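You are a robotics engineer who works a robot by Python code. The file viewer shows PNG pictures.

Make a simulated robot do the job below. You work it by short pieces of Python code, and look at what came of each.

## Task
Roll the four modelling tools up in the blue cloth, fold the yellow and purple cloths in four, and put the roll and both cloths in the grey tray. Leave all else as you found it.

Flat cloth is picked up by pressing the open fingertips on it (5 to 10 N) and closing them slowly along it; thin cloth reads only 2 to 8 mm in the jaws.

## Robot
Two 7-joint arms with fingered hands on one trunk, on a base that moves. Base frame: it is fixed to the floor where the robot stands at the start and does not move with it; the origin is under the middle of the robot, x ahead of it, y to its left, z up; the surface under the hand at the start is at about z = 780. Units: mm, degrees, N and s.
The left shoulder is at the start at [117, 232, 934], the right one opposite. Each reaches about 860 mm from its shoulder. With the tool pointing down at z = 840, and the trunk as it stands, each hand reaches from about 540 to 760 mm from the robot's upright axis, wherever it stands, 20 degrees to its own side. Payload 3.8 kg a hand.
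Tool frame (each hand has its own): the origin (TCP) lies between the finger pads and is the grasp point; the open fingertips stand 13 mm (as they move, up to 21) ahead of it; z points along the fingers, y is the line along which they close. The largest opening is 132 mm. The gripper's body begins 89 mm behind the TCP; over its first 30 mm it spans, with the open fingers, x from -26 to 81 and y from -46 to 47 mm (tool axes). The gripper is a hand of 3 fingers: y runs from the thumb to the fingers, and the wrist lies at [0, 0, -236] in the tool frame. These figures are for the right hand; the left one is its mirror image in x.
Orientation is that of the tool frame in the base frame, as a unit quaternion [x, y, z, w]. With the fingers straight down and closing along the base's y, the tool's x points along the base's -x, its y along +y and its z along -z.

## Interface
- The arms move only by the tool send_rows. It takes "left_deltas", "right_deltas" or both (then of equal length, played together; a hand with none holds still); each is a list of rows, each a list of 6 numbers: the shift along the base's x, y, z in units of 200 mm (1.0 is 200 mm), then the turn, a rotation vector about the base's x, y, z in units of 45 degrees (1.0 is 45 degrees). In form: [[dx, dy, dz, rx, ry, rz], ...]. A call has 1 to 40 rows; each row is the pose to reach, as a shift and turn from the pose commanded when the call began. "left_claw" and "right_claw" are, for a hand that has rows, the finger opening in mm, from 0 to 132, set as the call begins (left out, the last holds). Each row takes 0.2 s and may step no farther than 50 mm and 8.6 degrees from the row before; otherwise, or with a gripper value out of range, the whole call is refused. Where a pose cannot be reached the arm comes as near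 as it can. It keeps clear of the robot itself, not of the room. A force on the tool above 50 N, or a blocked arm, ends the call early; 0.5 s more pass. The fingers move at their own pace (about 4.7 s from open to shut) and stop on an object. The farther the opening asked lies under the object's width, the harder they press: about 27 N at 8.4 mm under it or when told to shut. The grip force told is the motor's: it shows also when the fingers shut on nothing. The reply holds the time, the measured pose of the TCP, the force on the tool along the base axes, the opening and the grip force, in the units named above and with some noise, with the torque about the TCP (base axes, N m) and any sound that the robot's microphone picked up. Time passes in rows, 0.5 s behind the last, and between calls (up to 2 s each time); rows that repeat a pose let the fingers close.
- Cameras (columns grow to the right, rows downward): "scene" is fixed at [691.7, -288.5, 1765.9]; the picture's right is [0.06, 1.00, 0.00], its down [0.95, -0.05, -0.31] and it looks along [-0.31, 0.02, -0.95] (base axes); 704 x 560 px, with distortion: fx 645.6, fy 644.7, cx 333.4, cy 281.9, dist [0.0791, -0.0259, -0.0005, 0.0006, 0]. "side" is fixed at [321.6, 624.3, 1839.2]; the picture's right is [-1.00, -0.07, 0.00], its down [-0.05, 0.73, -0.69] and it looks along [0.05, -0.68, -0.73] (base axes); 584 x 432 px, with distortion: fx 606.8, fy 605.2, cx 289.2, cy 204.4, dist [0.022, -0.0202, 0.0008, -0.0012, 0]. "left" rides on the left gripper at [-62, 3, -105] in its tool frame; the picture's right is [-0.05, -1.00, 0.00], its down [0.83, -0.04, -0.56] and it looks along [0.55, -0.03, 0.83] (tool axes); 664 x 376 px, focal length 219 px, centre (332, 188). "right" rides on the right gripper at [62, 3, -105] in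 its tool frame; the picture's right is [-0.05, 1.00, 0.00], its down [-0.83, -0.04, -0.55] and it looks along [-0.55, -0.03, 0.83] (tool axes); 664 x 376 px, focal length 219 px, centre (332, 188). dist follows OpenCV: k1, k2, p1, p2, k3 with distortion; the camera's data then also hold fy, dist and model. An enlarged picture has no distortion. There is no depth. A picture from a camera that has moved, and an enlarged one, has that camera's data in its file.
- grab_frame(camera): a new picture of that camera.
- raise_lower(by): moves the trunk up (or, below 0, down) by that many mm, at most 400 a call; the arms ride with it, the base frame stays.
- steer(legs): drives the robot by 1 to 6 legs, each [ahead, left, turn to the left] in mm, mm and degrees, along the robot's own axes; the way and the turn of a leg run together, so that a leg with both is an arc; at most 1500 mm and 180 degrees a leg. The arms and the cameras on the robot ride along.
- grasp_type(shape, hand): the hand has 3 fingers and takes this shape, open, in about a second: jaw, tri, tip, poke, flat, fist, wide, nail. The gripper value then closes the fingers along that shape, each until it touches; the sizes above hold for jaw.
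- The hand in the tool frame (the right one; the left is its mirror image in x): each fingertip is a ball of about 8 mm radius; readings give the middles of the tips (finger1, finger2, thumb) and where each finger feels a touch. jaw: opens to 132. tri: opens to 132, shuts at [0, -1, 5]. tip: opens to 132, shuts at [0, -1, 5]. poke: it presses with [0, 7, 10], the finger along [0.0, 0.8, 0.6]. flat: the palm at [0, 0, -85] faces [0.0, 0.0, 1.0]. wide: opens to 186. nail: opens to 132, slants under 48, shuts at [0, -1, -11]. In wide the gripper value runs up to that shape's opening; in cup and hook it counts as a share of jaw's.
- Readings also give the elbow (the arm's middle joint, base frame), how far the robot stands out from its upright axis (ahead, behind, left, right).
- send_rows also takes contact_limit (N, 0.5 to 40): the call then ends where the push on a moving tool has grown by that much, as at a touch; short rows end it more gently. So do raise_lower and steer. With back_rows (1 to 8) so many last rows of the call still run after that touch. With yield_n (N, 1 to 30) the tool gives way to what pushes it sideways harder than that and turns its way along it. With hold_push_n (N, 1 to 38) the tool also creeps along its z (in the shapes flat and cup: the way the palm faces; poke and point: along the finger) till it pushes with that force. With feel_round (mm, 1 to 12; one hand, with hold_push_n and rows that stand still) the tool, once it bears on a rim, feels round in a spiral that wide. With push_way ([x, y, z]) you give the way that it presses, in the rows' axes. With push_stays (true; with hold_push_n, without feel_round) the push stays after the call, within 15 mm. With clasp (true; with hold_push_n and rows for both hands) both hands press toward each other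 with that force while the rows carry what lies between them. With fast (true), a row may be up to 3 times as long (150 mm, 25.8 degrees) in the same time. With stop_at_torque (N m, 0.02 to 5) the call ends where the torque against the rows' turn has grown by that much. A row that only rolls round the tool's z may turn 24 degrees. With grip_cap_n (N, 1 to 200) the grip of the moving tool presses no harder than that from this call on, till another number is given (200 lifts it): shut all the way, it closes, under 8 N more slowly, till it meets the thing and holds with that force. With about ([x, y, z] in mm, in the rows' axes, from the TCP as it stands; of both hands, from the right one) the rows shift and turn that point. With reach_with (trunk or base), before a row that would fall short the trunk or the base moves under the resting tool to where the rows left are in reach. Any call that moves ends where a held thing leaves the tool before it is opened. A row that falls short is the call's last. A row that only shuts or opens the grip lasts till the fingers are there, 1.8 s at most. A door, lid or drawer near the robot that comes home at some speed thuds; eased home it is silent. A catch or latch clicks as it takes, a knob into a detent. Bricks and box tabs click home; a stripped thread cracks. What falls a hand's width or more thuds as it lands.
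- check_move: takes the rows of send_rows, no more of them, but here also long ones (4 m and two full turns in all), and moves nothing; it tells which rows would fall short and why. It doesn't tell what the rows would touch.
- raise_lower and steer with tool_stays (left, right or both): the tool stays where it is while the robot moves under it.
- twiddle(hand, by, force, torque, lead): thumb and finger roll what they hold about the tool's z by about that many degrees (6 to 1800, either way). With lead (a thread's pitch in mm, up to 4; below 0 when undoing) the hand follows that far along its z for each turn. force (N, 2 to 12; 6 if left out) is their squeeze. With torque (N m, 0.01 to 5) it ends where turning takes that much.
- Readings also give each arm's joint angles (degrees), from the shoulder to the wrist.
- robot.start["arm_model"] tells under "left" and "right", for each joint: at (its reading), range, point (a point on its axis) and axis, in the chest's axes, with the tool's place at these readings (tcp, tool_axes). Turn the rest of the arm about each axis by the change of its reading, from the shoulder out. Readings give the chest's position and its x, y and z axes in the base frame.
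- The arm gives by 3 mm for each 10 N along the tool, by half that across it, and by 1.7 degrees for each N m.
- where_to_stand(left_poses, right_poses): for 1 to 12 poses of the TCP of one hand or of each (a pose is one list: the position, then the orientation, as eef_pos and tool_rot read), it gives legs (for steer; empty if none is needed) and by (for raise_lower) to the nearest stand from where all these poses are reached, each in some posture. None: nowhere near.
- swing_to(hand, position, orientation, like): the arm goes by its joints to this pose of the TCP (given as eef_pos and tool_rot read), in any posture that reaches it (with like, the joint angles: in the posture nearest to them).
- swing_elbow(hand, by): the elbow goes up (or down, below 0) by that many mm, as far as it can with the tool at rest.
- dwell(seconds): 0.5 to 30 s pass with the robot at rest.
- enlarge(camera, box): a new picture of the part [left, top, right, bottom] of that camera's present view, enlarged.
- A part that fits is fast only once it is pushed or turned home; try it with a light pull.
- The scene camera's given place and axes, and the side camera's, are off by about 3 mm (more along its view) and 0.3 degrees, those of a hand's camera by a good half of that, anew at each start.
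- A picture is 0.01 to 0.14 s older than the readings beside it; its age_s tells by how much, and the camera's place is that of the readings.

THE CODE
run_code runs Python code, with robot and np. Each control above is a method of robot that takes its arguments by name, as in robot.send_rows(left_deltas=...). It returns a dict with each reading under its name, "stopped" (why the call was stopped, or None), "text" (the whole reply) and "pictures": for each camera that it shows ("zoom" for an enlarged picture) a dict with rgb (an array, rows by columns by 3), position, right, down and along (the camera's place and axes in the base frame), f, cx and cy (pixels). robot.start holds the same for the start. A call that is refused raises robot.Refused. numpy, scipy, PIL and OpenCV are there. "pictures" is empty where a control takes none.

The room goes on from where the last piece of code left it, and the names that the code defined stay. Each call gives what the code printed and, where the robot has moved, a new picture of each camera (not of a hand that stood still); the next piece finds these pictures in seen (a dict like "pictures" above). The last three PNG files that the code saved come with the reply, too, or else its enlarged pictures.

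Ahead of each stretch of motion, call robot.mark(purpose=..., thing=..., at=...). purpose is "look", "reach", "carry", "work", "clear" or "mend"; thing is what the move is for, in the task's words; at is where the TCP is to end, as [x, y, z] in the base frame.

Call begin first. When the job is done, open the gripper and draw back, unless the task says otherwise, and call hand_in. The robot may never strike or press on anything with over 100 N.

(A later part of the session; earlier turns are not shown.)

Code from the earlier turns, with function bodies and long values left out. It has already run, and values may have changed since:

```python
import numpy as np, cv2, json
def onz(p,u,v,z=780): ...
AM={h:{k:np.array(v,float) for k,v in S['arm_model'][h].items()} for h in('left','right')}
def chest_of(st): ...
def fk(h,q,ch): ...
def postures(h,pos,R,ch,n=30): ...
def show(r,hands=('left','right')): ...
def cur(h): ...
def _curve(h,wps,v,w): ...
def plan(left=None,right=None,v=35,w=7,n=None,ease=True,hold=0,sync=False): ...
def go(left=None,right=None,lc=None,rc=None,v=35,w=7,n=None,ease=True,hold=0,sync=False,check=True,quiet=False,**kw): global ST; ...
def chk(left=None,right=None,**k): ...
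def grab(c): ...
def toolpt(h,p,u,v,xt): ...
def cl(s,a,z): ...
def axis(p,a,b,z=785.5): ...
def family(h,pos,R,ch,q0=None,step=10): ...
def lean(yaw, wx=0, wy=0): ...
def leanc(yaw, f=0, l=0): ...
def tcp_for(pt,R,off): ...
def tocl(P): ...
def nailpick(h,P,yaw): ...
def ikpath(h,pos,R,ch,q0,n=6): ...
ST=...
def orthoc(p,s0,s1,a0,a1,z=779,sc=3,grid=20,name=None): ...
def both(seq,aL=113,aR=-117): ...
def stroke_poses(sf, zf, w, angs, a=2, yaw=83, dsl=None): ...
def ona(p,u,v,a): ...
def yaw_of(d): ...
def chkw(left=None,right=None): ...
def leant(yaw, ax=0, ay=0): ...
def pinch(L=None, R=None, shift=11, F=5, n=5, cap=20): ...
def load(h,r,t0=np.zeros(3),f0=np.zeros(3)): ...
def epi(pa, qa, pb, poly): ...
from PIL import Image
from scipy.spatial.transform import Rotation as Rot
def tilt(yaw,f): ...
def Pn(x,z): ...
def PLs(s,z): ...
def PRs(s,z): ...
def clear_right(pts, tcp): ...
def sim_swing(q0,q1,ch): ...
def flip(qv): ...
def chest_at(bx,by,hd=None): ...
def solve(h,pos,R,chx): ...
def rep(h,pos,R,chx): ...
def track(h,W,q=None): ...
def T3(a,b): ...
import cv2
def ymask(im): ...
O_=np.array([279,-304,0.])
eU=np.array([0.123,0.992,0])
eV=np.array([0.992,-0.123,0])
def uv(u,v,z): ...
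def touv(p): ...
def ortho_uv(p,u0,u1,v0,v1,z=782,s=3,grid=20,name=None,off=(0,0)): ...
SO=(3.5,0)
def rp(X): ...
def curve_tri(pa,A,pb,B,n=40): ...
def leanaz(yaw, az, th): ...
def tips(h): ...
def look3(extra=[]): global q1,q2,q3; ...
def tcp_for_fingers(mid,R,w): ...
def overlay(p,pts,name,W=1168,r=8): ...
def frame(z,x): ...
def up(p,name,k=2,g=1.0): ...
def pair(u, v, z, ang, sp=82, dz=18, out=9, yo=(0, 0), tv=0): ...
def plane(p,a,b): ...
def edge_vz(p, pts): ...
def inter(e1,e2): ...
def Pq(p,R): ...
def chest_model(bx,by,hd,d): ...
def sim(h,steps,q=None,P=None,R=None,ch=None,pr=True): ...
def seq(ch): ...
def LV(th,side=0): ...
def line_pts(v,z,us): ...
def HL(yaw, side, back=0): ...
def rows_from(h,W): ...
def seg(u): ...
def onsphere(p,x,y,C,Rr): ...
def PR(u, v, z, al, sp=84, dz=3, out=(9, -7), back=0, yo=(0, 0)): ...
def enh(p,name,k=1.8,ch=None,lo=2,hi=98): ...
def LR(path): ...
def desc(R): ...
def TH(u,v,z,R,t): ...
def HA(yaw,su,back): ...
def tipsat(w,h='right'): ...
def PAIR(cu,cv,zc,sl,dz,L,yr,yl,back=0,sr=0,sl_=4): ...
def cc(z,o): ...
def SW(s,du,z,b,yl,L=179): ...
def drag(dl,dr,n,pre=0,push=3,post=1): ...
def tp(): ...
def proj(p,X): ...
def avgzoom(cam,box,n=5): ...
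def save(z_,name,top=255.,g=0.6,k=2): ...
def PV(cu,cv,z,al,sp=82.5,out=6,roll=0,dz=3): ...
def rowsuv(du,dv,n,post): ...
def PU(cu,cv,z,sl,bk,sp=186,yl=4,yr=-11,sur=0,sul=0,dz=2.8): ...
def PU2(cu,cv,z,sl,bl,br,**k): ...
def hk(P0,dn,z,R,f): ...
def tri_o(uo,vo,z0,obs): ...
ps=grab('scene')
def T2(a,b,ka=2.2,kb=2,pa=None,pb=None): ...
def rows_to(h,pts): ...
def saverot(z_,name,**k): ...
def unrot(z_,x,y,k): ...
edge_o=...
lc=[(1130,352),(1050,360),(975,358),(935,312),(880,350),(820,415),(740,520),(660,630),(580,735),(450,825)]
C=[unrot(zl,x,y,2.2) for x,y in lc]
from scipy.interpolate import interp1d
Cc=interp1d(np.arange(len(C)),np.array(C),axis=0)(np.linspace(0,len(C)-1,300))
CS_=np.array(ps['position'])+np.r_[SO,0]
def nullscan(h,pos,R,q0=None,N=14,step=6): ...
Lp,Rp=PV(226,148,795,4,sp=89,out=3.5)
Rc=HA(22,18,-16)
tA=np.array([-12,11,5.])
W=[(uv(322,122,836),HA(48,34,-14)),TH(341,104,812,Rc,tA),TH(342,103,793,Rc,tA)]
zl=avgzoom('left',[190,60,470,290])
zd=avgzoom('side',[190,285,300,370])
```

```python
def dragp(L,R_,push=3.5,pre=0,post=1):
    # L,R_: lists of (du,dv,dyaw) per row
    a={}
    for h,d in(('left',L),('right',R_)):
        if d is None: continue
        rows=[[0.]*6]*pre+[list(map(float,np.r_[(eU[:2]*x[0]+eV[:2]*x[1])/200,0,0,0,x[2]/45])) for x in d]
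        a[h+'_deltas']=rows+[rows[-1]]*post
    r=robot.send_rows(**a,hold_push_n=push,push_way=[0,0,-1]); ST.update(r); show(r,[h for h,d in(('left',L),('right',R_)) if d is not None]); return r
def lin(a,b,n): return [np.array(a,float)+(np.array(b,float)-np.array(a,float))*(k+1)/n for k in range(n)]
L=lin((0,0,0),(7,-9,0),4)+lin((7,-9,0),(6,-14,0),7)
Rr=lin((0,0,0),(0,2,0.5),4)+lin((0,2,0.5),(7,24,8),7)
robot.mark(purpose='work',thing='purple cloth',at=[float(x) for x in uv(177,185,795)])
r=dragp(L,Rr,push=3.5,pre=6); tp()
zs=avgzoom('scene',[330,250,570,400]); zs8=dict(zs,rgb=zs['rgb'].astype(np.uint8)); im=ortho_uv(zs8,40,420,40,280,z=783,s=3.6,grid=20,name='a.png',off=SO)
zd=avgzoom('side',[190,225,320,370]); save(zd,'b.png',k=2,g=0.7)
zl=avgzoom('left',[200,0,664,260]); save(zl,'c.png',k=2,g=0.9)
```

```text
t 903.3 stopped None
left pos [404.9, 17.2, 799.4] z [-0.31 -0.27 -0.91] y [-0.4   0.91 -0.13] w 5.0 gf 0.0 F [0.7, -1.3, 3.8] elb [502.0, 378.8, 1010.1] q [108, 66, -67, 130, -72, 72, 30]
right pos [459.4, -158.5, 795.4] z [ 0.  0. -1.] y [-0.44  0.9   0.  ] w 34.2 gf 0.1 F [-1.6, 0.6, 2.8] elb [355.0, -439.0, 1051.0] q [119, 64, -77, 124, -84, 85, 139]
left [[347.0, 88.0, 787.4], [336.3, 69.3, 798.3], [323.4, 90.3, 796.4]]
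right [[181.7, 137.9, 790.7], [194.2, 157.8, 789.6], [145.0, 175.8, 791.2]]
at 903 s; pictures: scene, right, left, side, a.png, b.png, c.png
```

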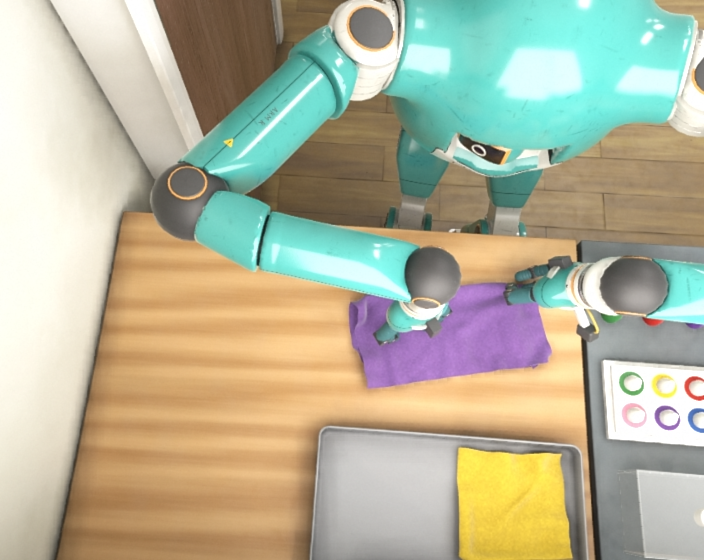

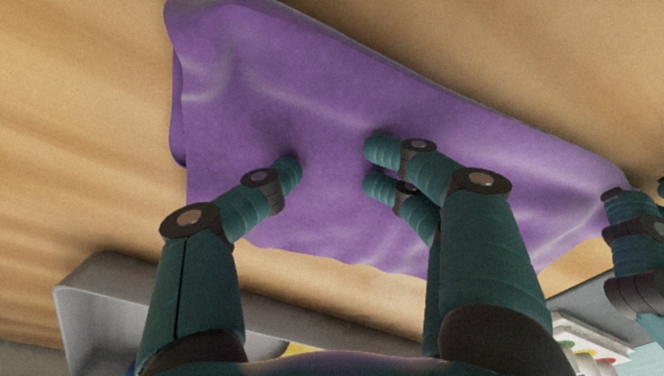

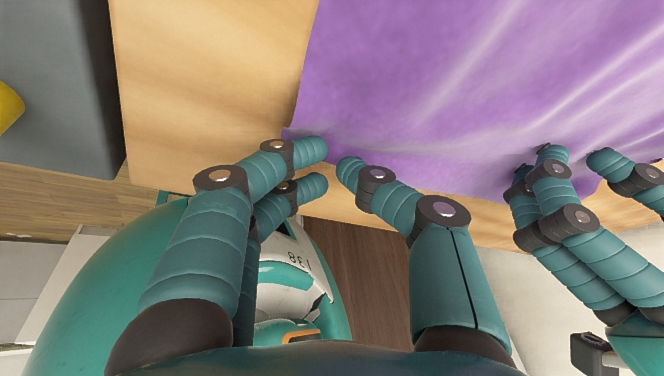

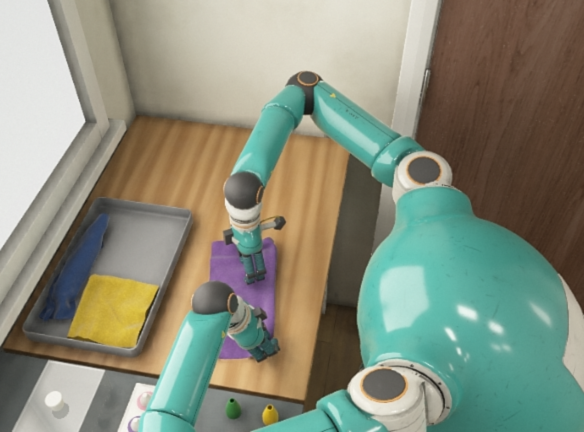

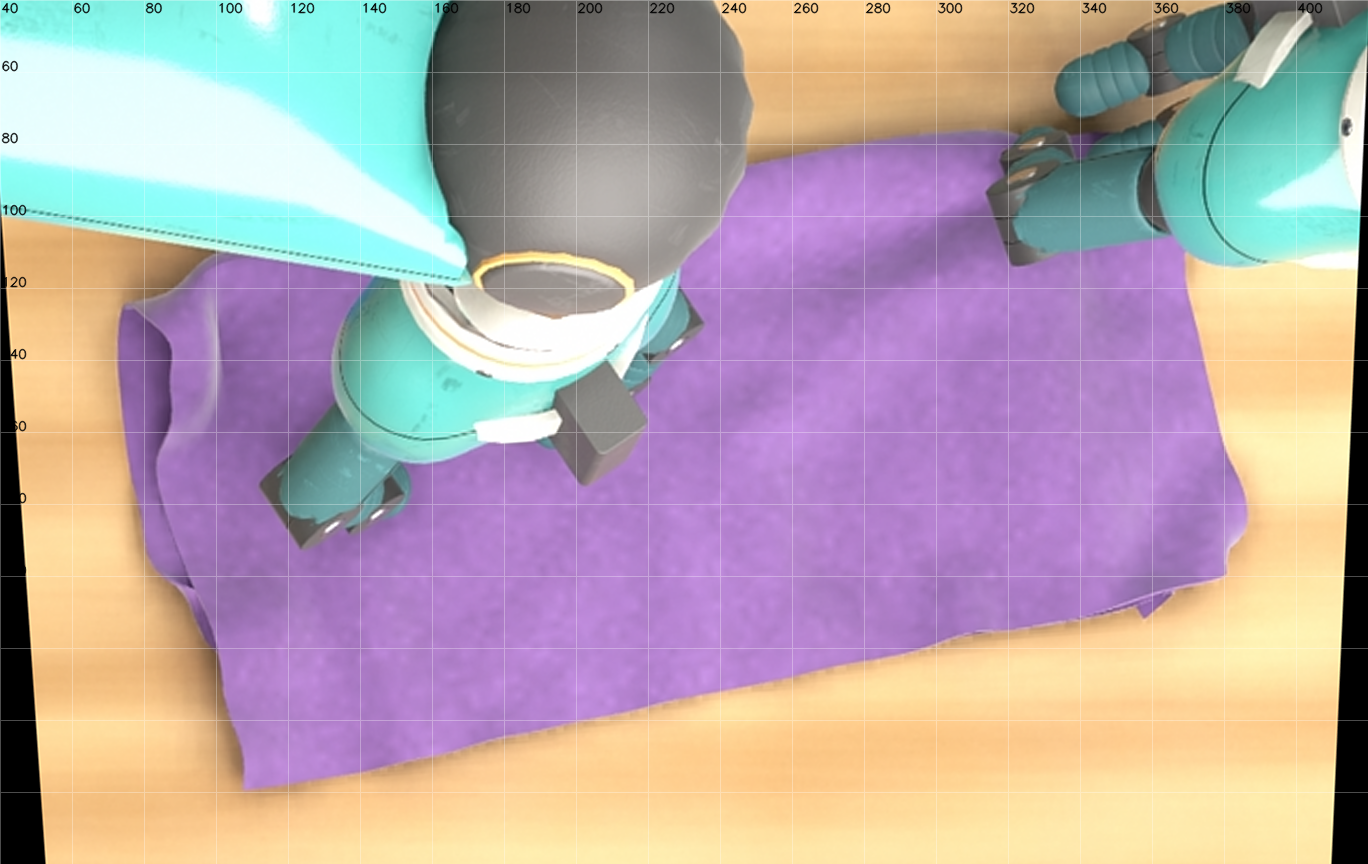

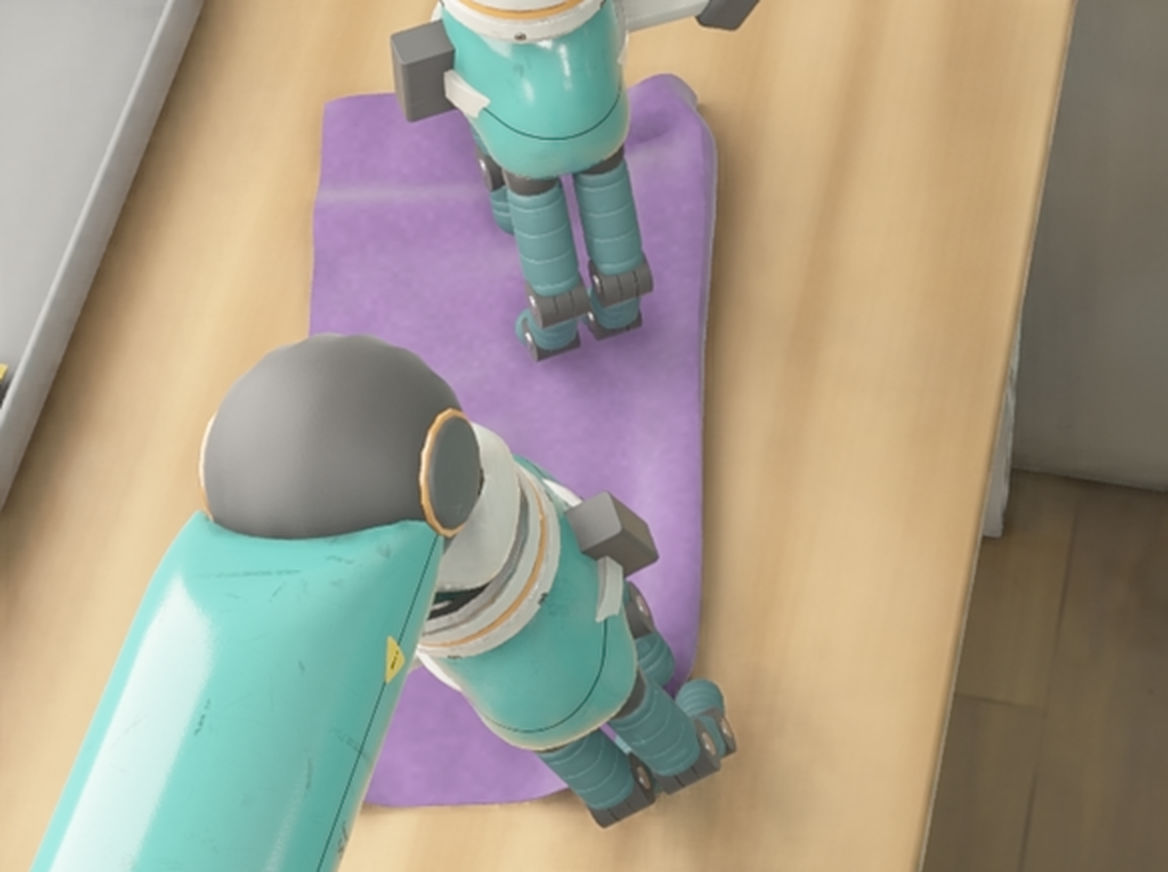

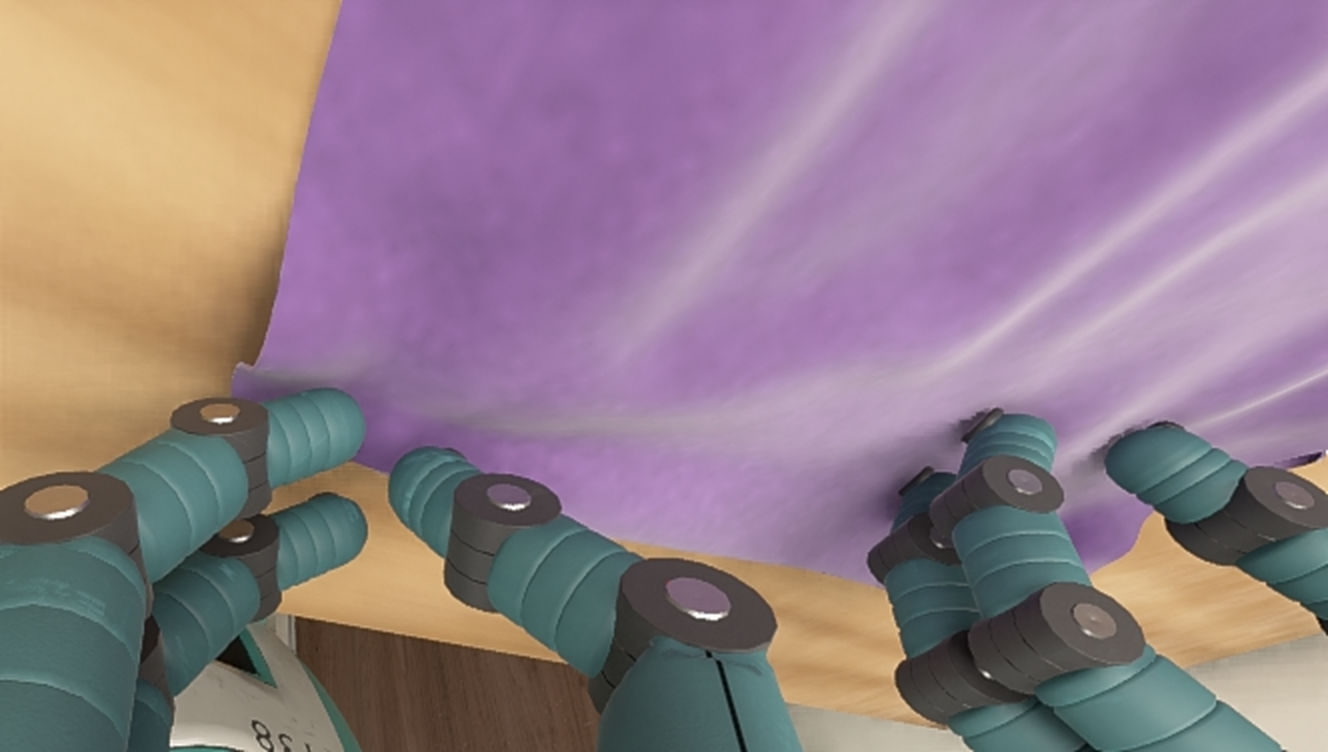

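```python
r=dragp(lin((0,0,0),(-5,-3,0),7),lin((0,0,0),(8,23,7),7),push=3.5,pre=0); tp()
zs=avgzoom('scene',[330,250,570,420]); zs8=dict(zs,rgb=zs['rgb'].astype(np.uint8)); im=ortho_uv(zs8,40,420,40,320,z=783,s=3.6,grid=20,name='a.png',off=SO)
```

```text
t 905.4 stopped None
left pos [400.9, 13.8, 799.0] z [-0.31 -0.27 -0.91] y [-0.4   0.91 -0.13] w 5.0 gf 0.0 F [-0.5, 0.9, 3.4] elb [504.0, 374.1, 1009.1] q [108, 65, -67, 130, -73, 72, 31]
right pos [483.4, -152.8, 795.3] z [-0.  0. -1.] y [-0.55  0.84  0.  ] w 34.9 gf 0.1 F [-1.4, 0.3, 1.0] elb [366.0, -428.0, 1047.0] q [119, 62, -77, 118, -84, 86, 129]
left [[343.2, 84.4, 787.0], [332.5, 65.7, 798.0], [319.6, 86.7, 796.0]]
right [[187.0, 158.3, 790.7], [202.2, 177.4, 789.5], [155.7, 201.5, 791.1]]
at 905 s; pictures: scene, right, left, side, a.png
```

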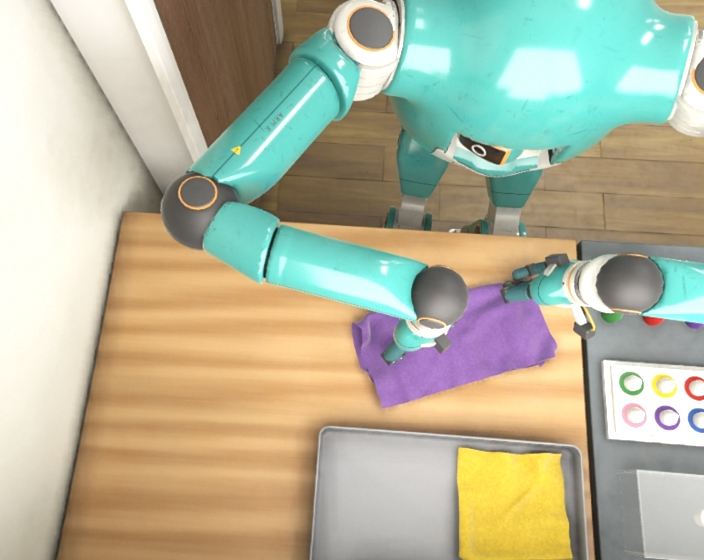

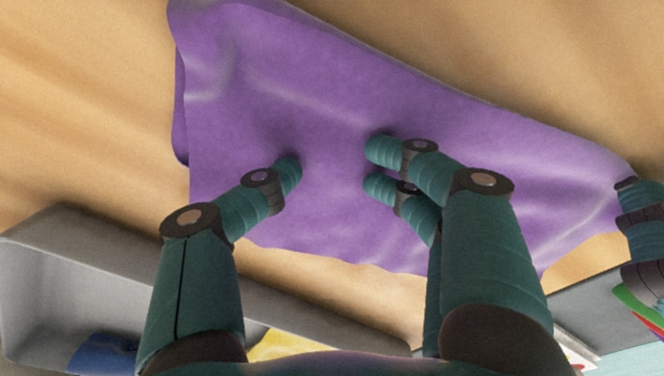

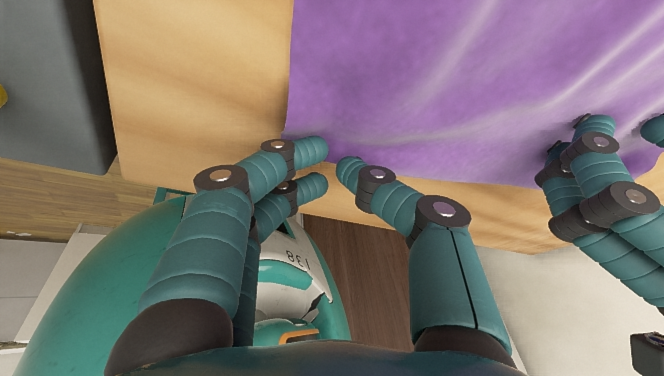

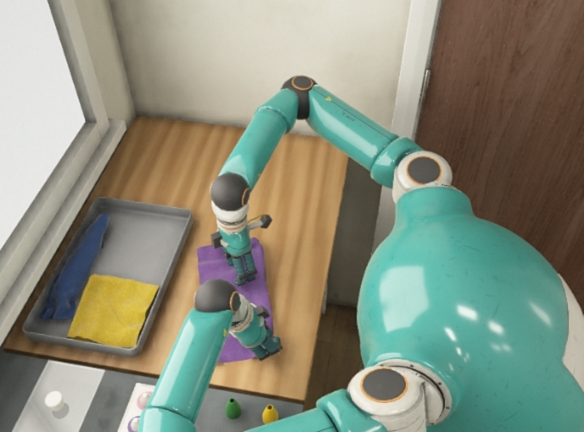

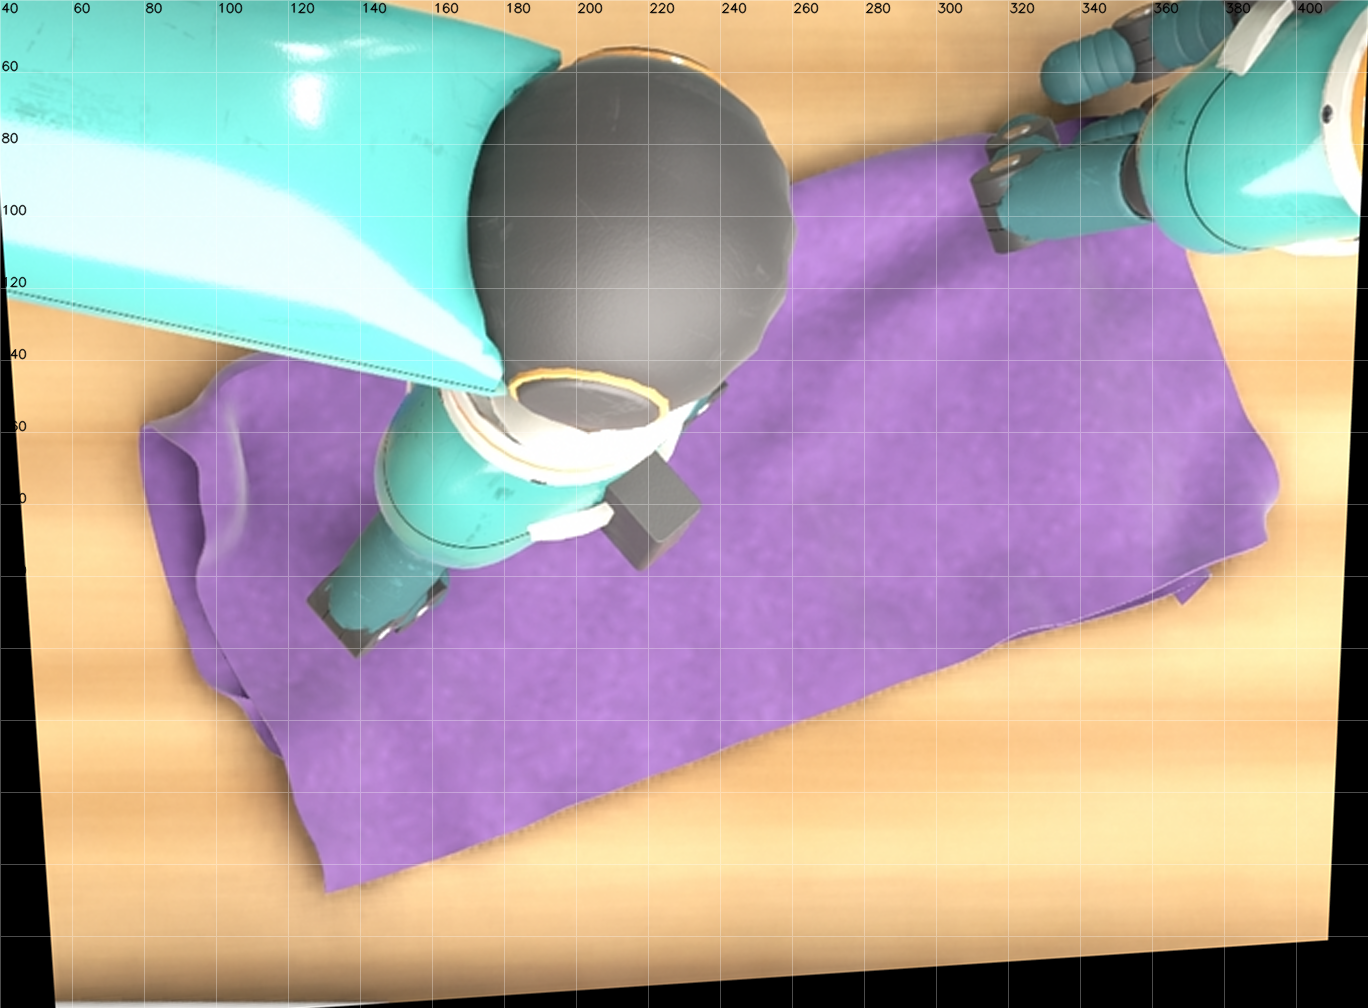

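```python
def PM(cu,cv,z,al,sp=89,out=3.5,dz=3.5,yl=0,yr=1,roll=0):
    a=np.radians(al); e=np.array([np.sin(a),np.cos(a)]); s=np.array([np.cos(a),-np.sin(a)]); c=np.array([cu,cv])
    lL=e*out+s*roll; lR=-e*out+s*roll
    return (uv(*(c+e*sp/2),z-dz/2),HA(-7+al+yl,lL[0],-lL[1])),(uv(*(c-e*sp/2),z+dz/2),HA(-7+al+yr,lR[0],-lR[1]))
Lh,Rh=PM(238,172,838,20.5,sp=92,out=5)
PL,RL=cur('left'); PR,RR=cur('right')
WL=[(PL+[0,0,24],RL),(uv(330,150,845),HA(18,12,-12)),(uv(300,212,845),HA(15,6,-8)),Lh]
WR=[(PR+[0,0,24],RR),(uv(180,158,840),HA(26,-1,2)),(uv(200,134,842),HA(18,-2,4)),Rh]
track('left',WL); track('right',WR)
a=plan(WL,WR,22,7,None,True,0,True); print(len(a['left_deltas']))
print(robot.check_move(**a)['text'][:600])
```

```text
l [401.  14. 823.] err 0.1 [111, 66, -65, 130, -69, 74, 31] elb [ 503.  374. 1022.] 
l [468.   5. 845.] err 0.0 [116, 61, -66, 117, -69, 84, 22] elb [ 513.  345. 1040.] 
l [526. -32. 845.] err 0.0 [121, 51, -70, 101, -74, 90, 14] elb [ 527.  283. 1047.] 
l [524. -78. 836.] err 0.0 [125, 41, -73, 95, -78, 92, 17] elb [ 529.  225. 1051.] 
r [ 483. -153.  819.] err 0.1 [121, 62, -75, 118, -81, 88, 129] elb [ 364. -427. 1059.] clr 170
r [ 458. -145.  840.] err 0.2 [124, 64, -74, 124, -79, 88, 141] elb [ 356. -432. 1074.] clr 164
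r [ 437. -122.  842.] err 0.1 [126, 62, -74, 129, -80, 86, 157] elb [ 363. -422. 1080.] clr 172
r [ 434. -100.  840.] err 0.0 [127, 58, -75, 129, -81, 86, 164] elb [ 379. -402. 1081.] clr 186
11
every row is in reach
left fingertips at the last pose, as now bent (base frame): [[532.0, -66.0, 828.0], [509.0, -72.0, 831.0], [526.0, -90.0, 831.0]]
right fingertips at the last pose, as now bent (base frame): [[417.0, -78.0, 833.0], [440.0, -73.0, 835.0], [441.0, -126.0, 835.0]]
at 905 s; pictures: scene, side
```

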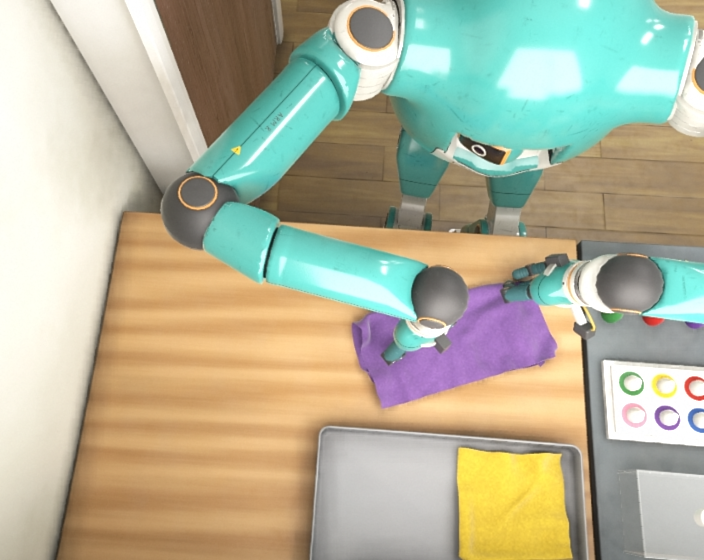

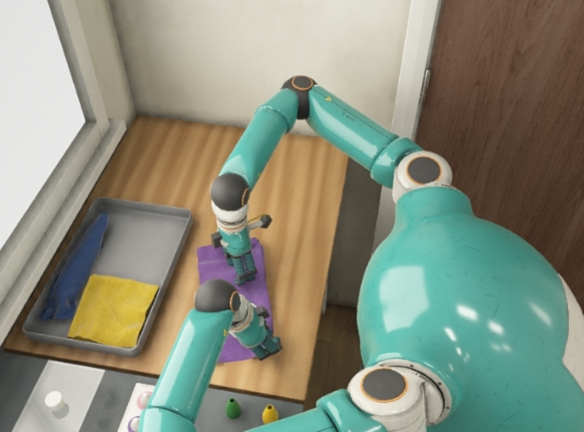

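```python
robot.mark(purpose='reach',thing='purple cloth',at=[float(x) for x in uv(238,172,795)])
r=go(left=WL,right=WR,lc=40,rc=40,v=18,w=7,sync=True); tp()
zs=avgzoom('scene',[330,250,570,420]); zs8=dict(zs,rgb=zs['rgb'].astype(np.uint8)); im=ortho_uv(zs8,40,420,40,320,z=783,s=3.6,grid=20,name='a.png',off=SO)
zd=avgzoom('side',[180,225,320,370]); save(zd,'b.png',k=2,g=0.7)
zl=avgzoom('left',[60,0,604,300]); save(zl,'c.png',k=2.2,g=0.8)
```

```text
t 908.5 stopped None
left pos [523.8, -79.4, 834.3] z [-0.08 -0.02 -1.  ] y [-0.23  0.97 -0.  ] w 41.0 gf 0.0 F [-0.5, -0.1, -0.4] elb [530.0, 223.1, 1049.0] q [124, 41, -73, 95, -79, 92, 17]
right pos [434.0, -100.3, 838.5] z [ 0.09  0.02 -1.  ] y [-0.25  0.97 -0.01] w 40.3 gf 0.0 F [-0.6, -0.1, -0.2] elb [379.0, -401.0, 1080.8] q [127, 58, -75, 129, -82, 86, 164]
  >> ["left joints allow a turn about the tool's z of: [190.0, -160.0]", "right joints allow a turn about the tool's z of: [10.0, -330.0]", 'stops so far: 2']
left [[283.8, 216.4, 828.5], [274.8, 194.2, 830.5], [225.4, 224.8, 830.8]]
right [[241.9, 108.6, 831.9], [251.4, 130.1, 834.2], [194.7, 139.5, 835.1]]
at 909 s; pictures: scene, right, left, side, a.png, b.png, c.png
```

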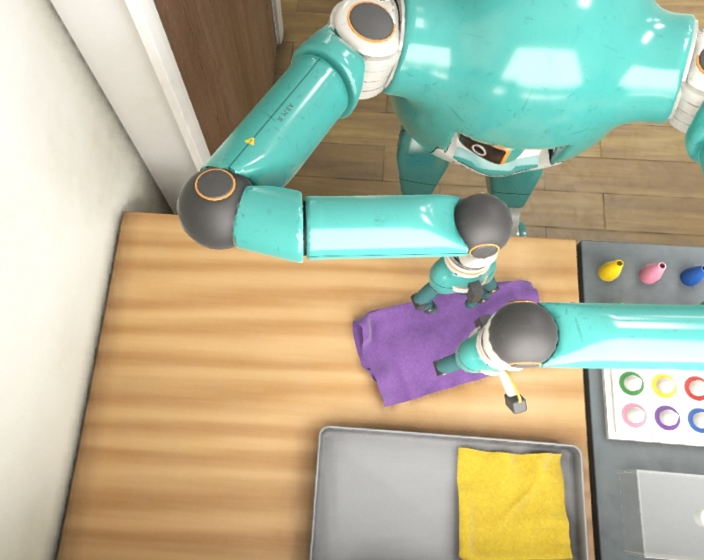

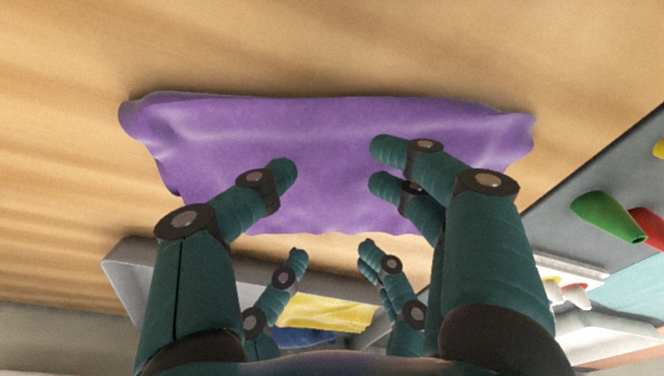

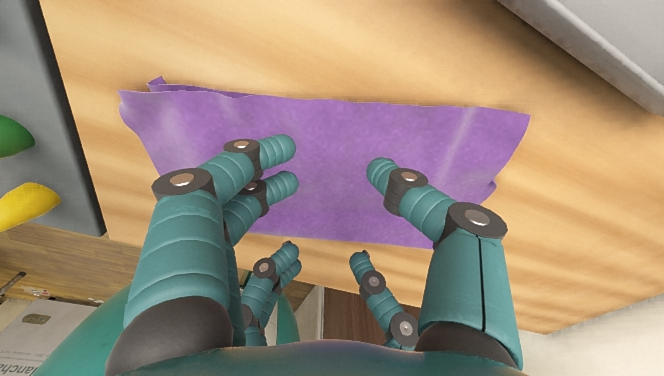

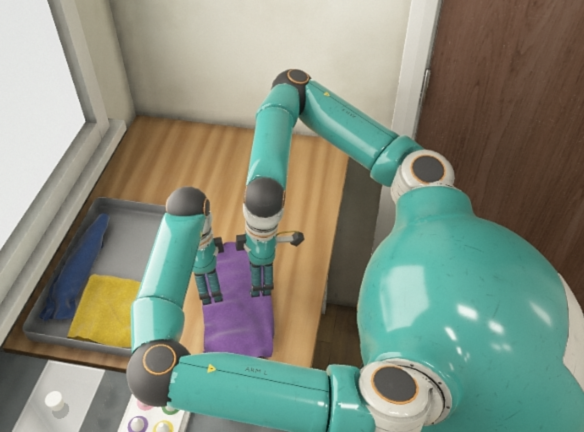

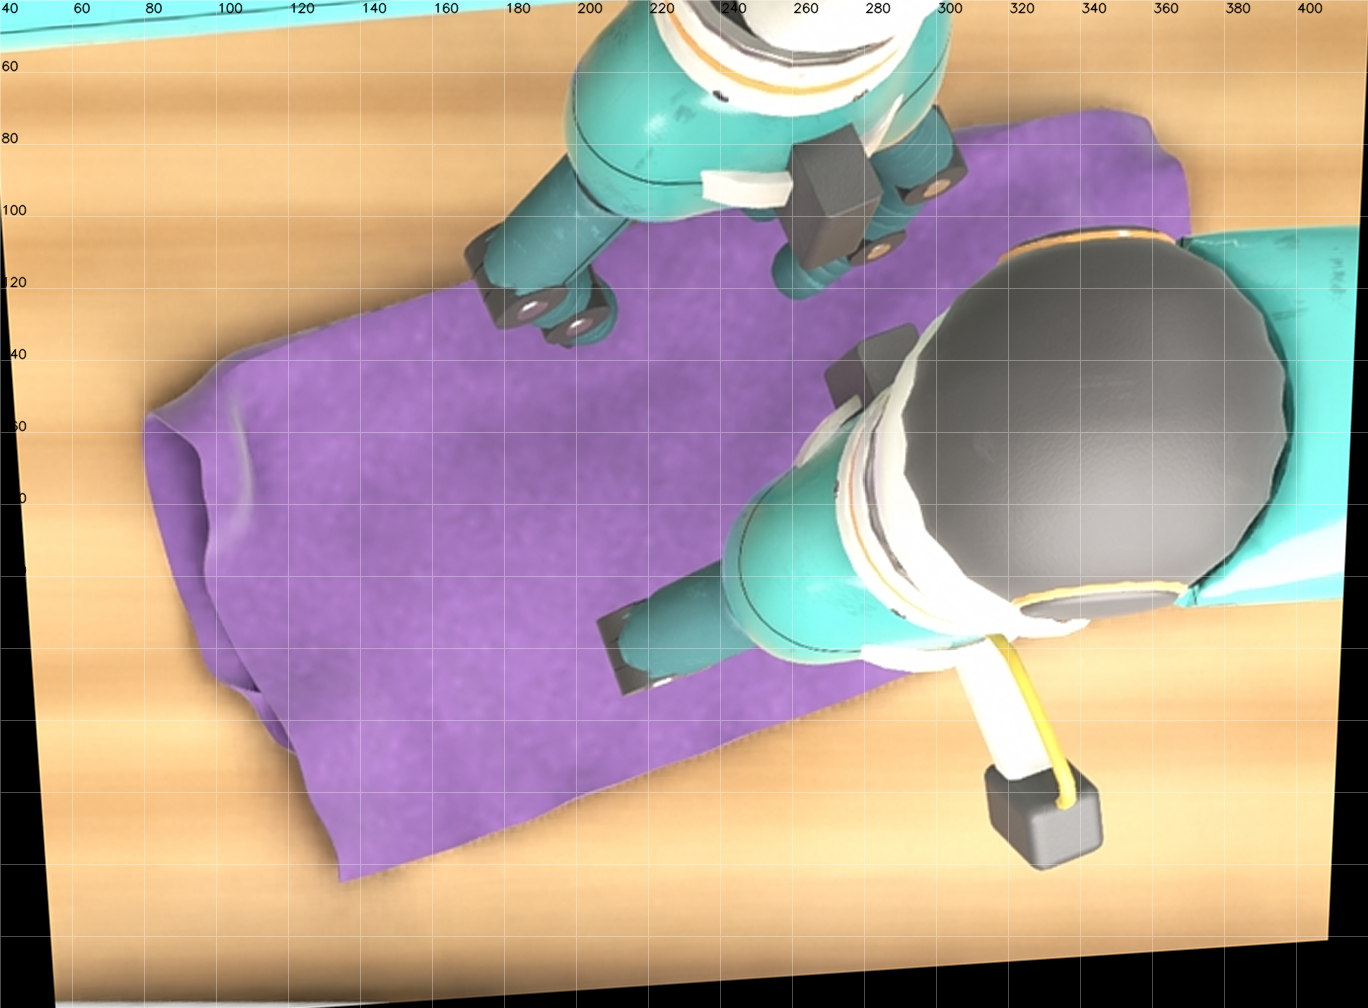

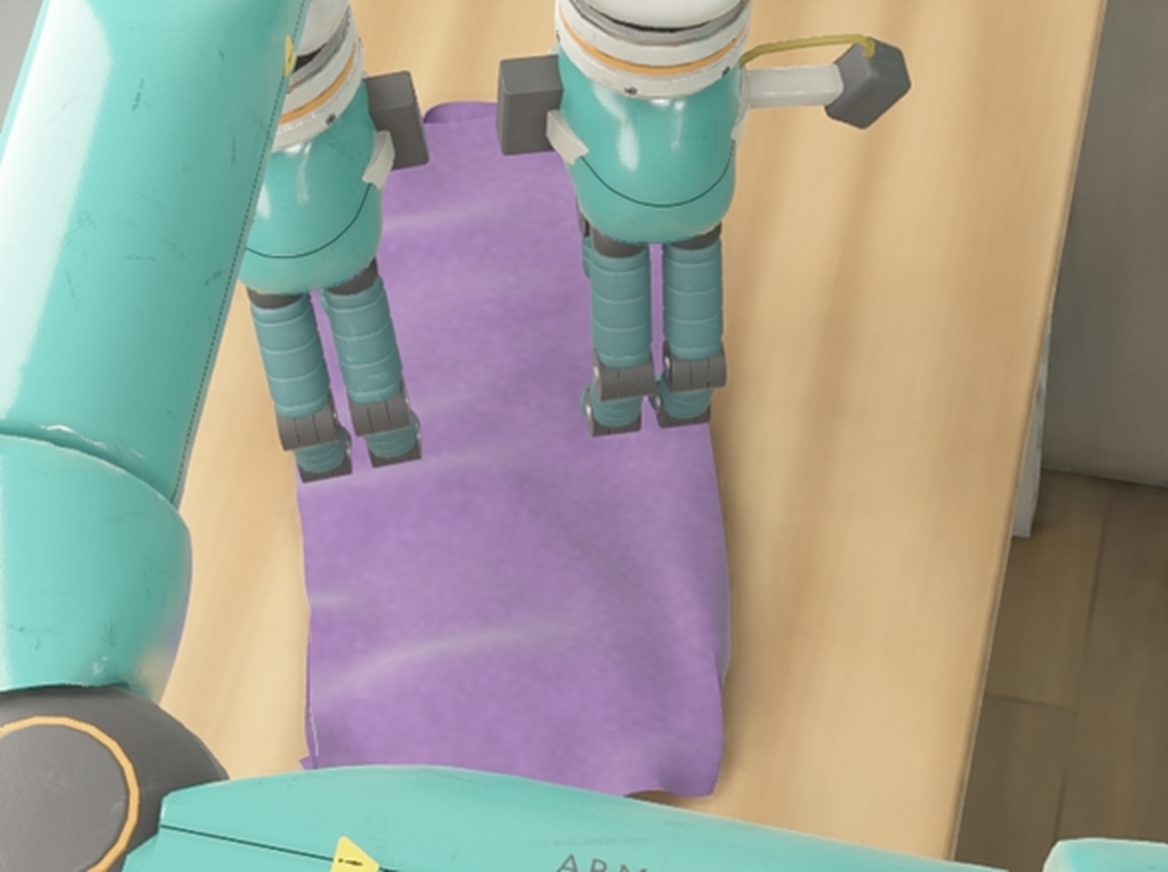

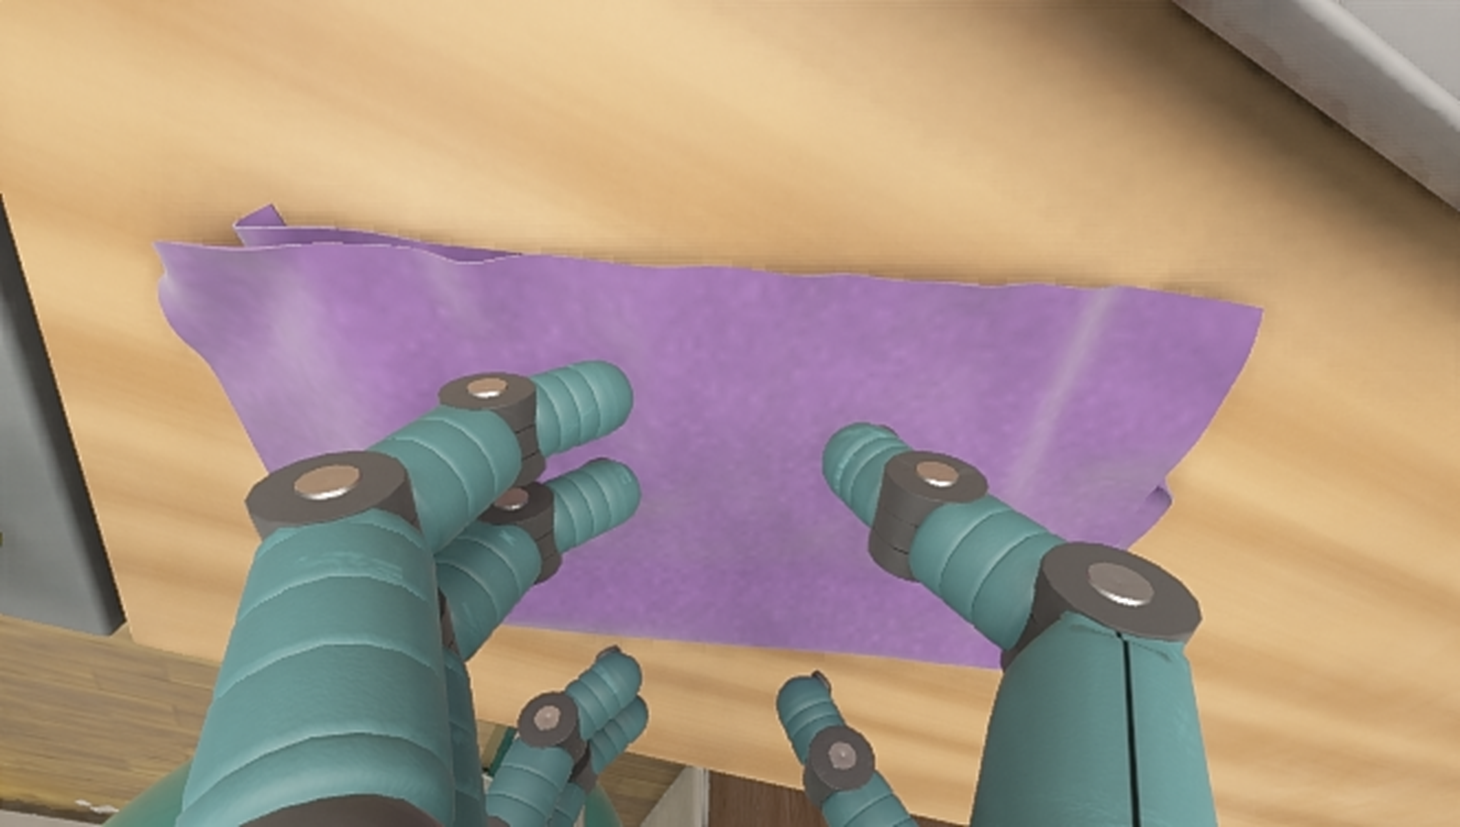

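```python
def ortho_se(p,c,al,s0=-170,s1=170,e0=-100,e1=100,z=783,s=4,name=None,off=(0,0),g=1.0,top=255.):
    a=np.radians(al); ev=np.array([np.sin(a),np.cos(a)]); sv=np.array([np.cos(a),-np.sin(a)])
    W_=int((s1-s0)*s); H_=int((e1-e0)*s)
    ss,ee=np.meshgrid(s0+np.arange(W_)/s,e0+np.arange(H_)/s)
    uu=c[0]+ss*sv[0]+ee*ev[0]; vv=c[1]+ss*sv[1]+ee*ev[1]
    X=O_[0]+eU[0]*uu+eV[0]*vv-off[0]; Y=O_[1]+eU[1]*uu+eV[1]*vv-off[1]
    D=np.stack([X,Y,np.full_like(X,z)],-1)-np.array(p['position'])
    A=D@np.array(p['along']); mx=p['cx']+p['f']*(D@np.array(p['right']))/A; my=p['cy']+p.get('fy',p['f'])*(D@np.array(p['down']))/A
    mx[A<=0]=-1
    src=(np.clip(p['rgb']/top,0,1)**g*255).astype(np.uint8)
    im=cv2.remap(np.ascontiguousarray(src),mx.astype(np.float32),my.astype(np.float32),cv2.INTER_CUBIC); ov=im.copy()
    for x in range(int(np.ceil(s0/20))*20,s1,20): cv2.line(ov,(int((x-s0)*s),0),(int((x-s0)*s),H_),(255,255,255) if x else (255,0,0),1)
    for y in range(int(np.ceil(e0/20))*20,e1,20): cv2.line(ov,(0,int((y-e0)*s)),(W_,int((y-e0)*s)),(255,255,255) if y else (255,0,0),1)
    im=cv2.addWeighted(im,0.65,ov,0.35,0)
    for x in range(int(np.ceil(s0/20))*20,s1,20): cv2.putText(im,str(x),(int((x-s0)*s)+1,12),cv2.FONT_HERSHEY_SIMPLEX,0.42,(0,0,0),1,cv2.LINE_AA)
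    for y in range(int(np.ceil(e0/20))*20,e1,20): cv2.putText(im,str(y),(1,int((y-e0)*s)-2),cv2.FONT_HERSHEY_SIMPLEX,0.42,(0,0,0),1,cv2.LINE_AA)
    if name: Image.fromarray(im).save(name)
    return im
pl2=avgzoom('left',[0,0,664,376]); pr2=avgzoom('right',[0,0,664,376])
ortho_se(pl2,(238,172),20.5,name='a.png',g=0.8); ortho_se(pr2,(238,172),20.5,name='b.png',g=0.6); ortho_se(zs,(238,172),20.5,name='c.png',off=SO);
```

```text
at 909 s; pictures: a.png, b.png, c.png
```

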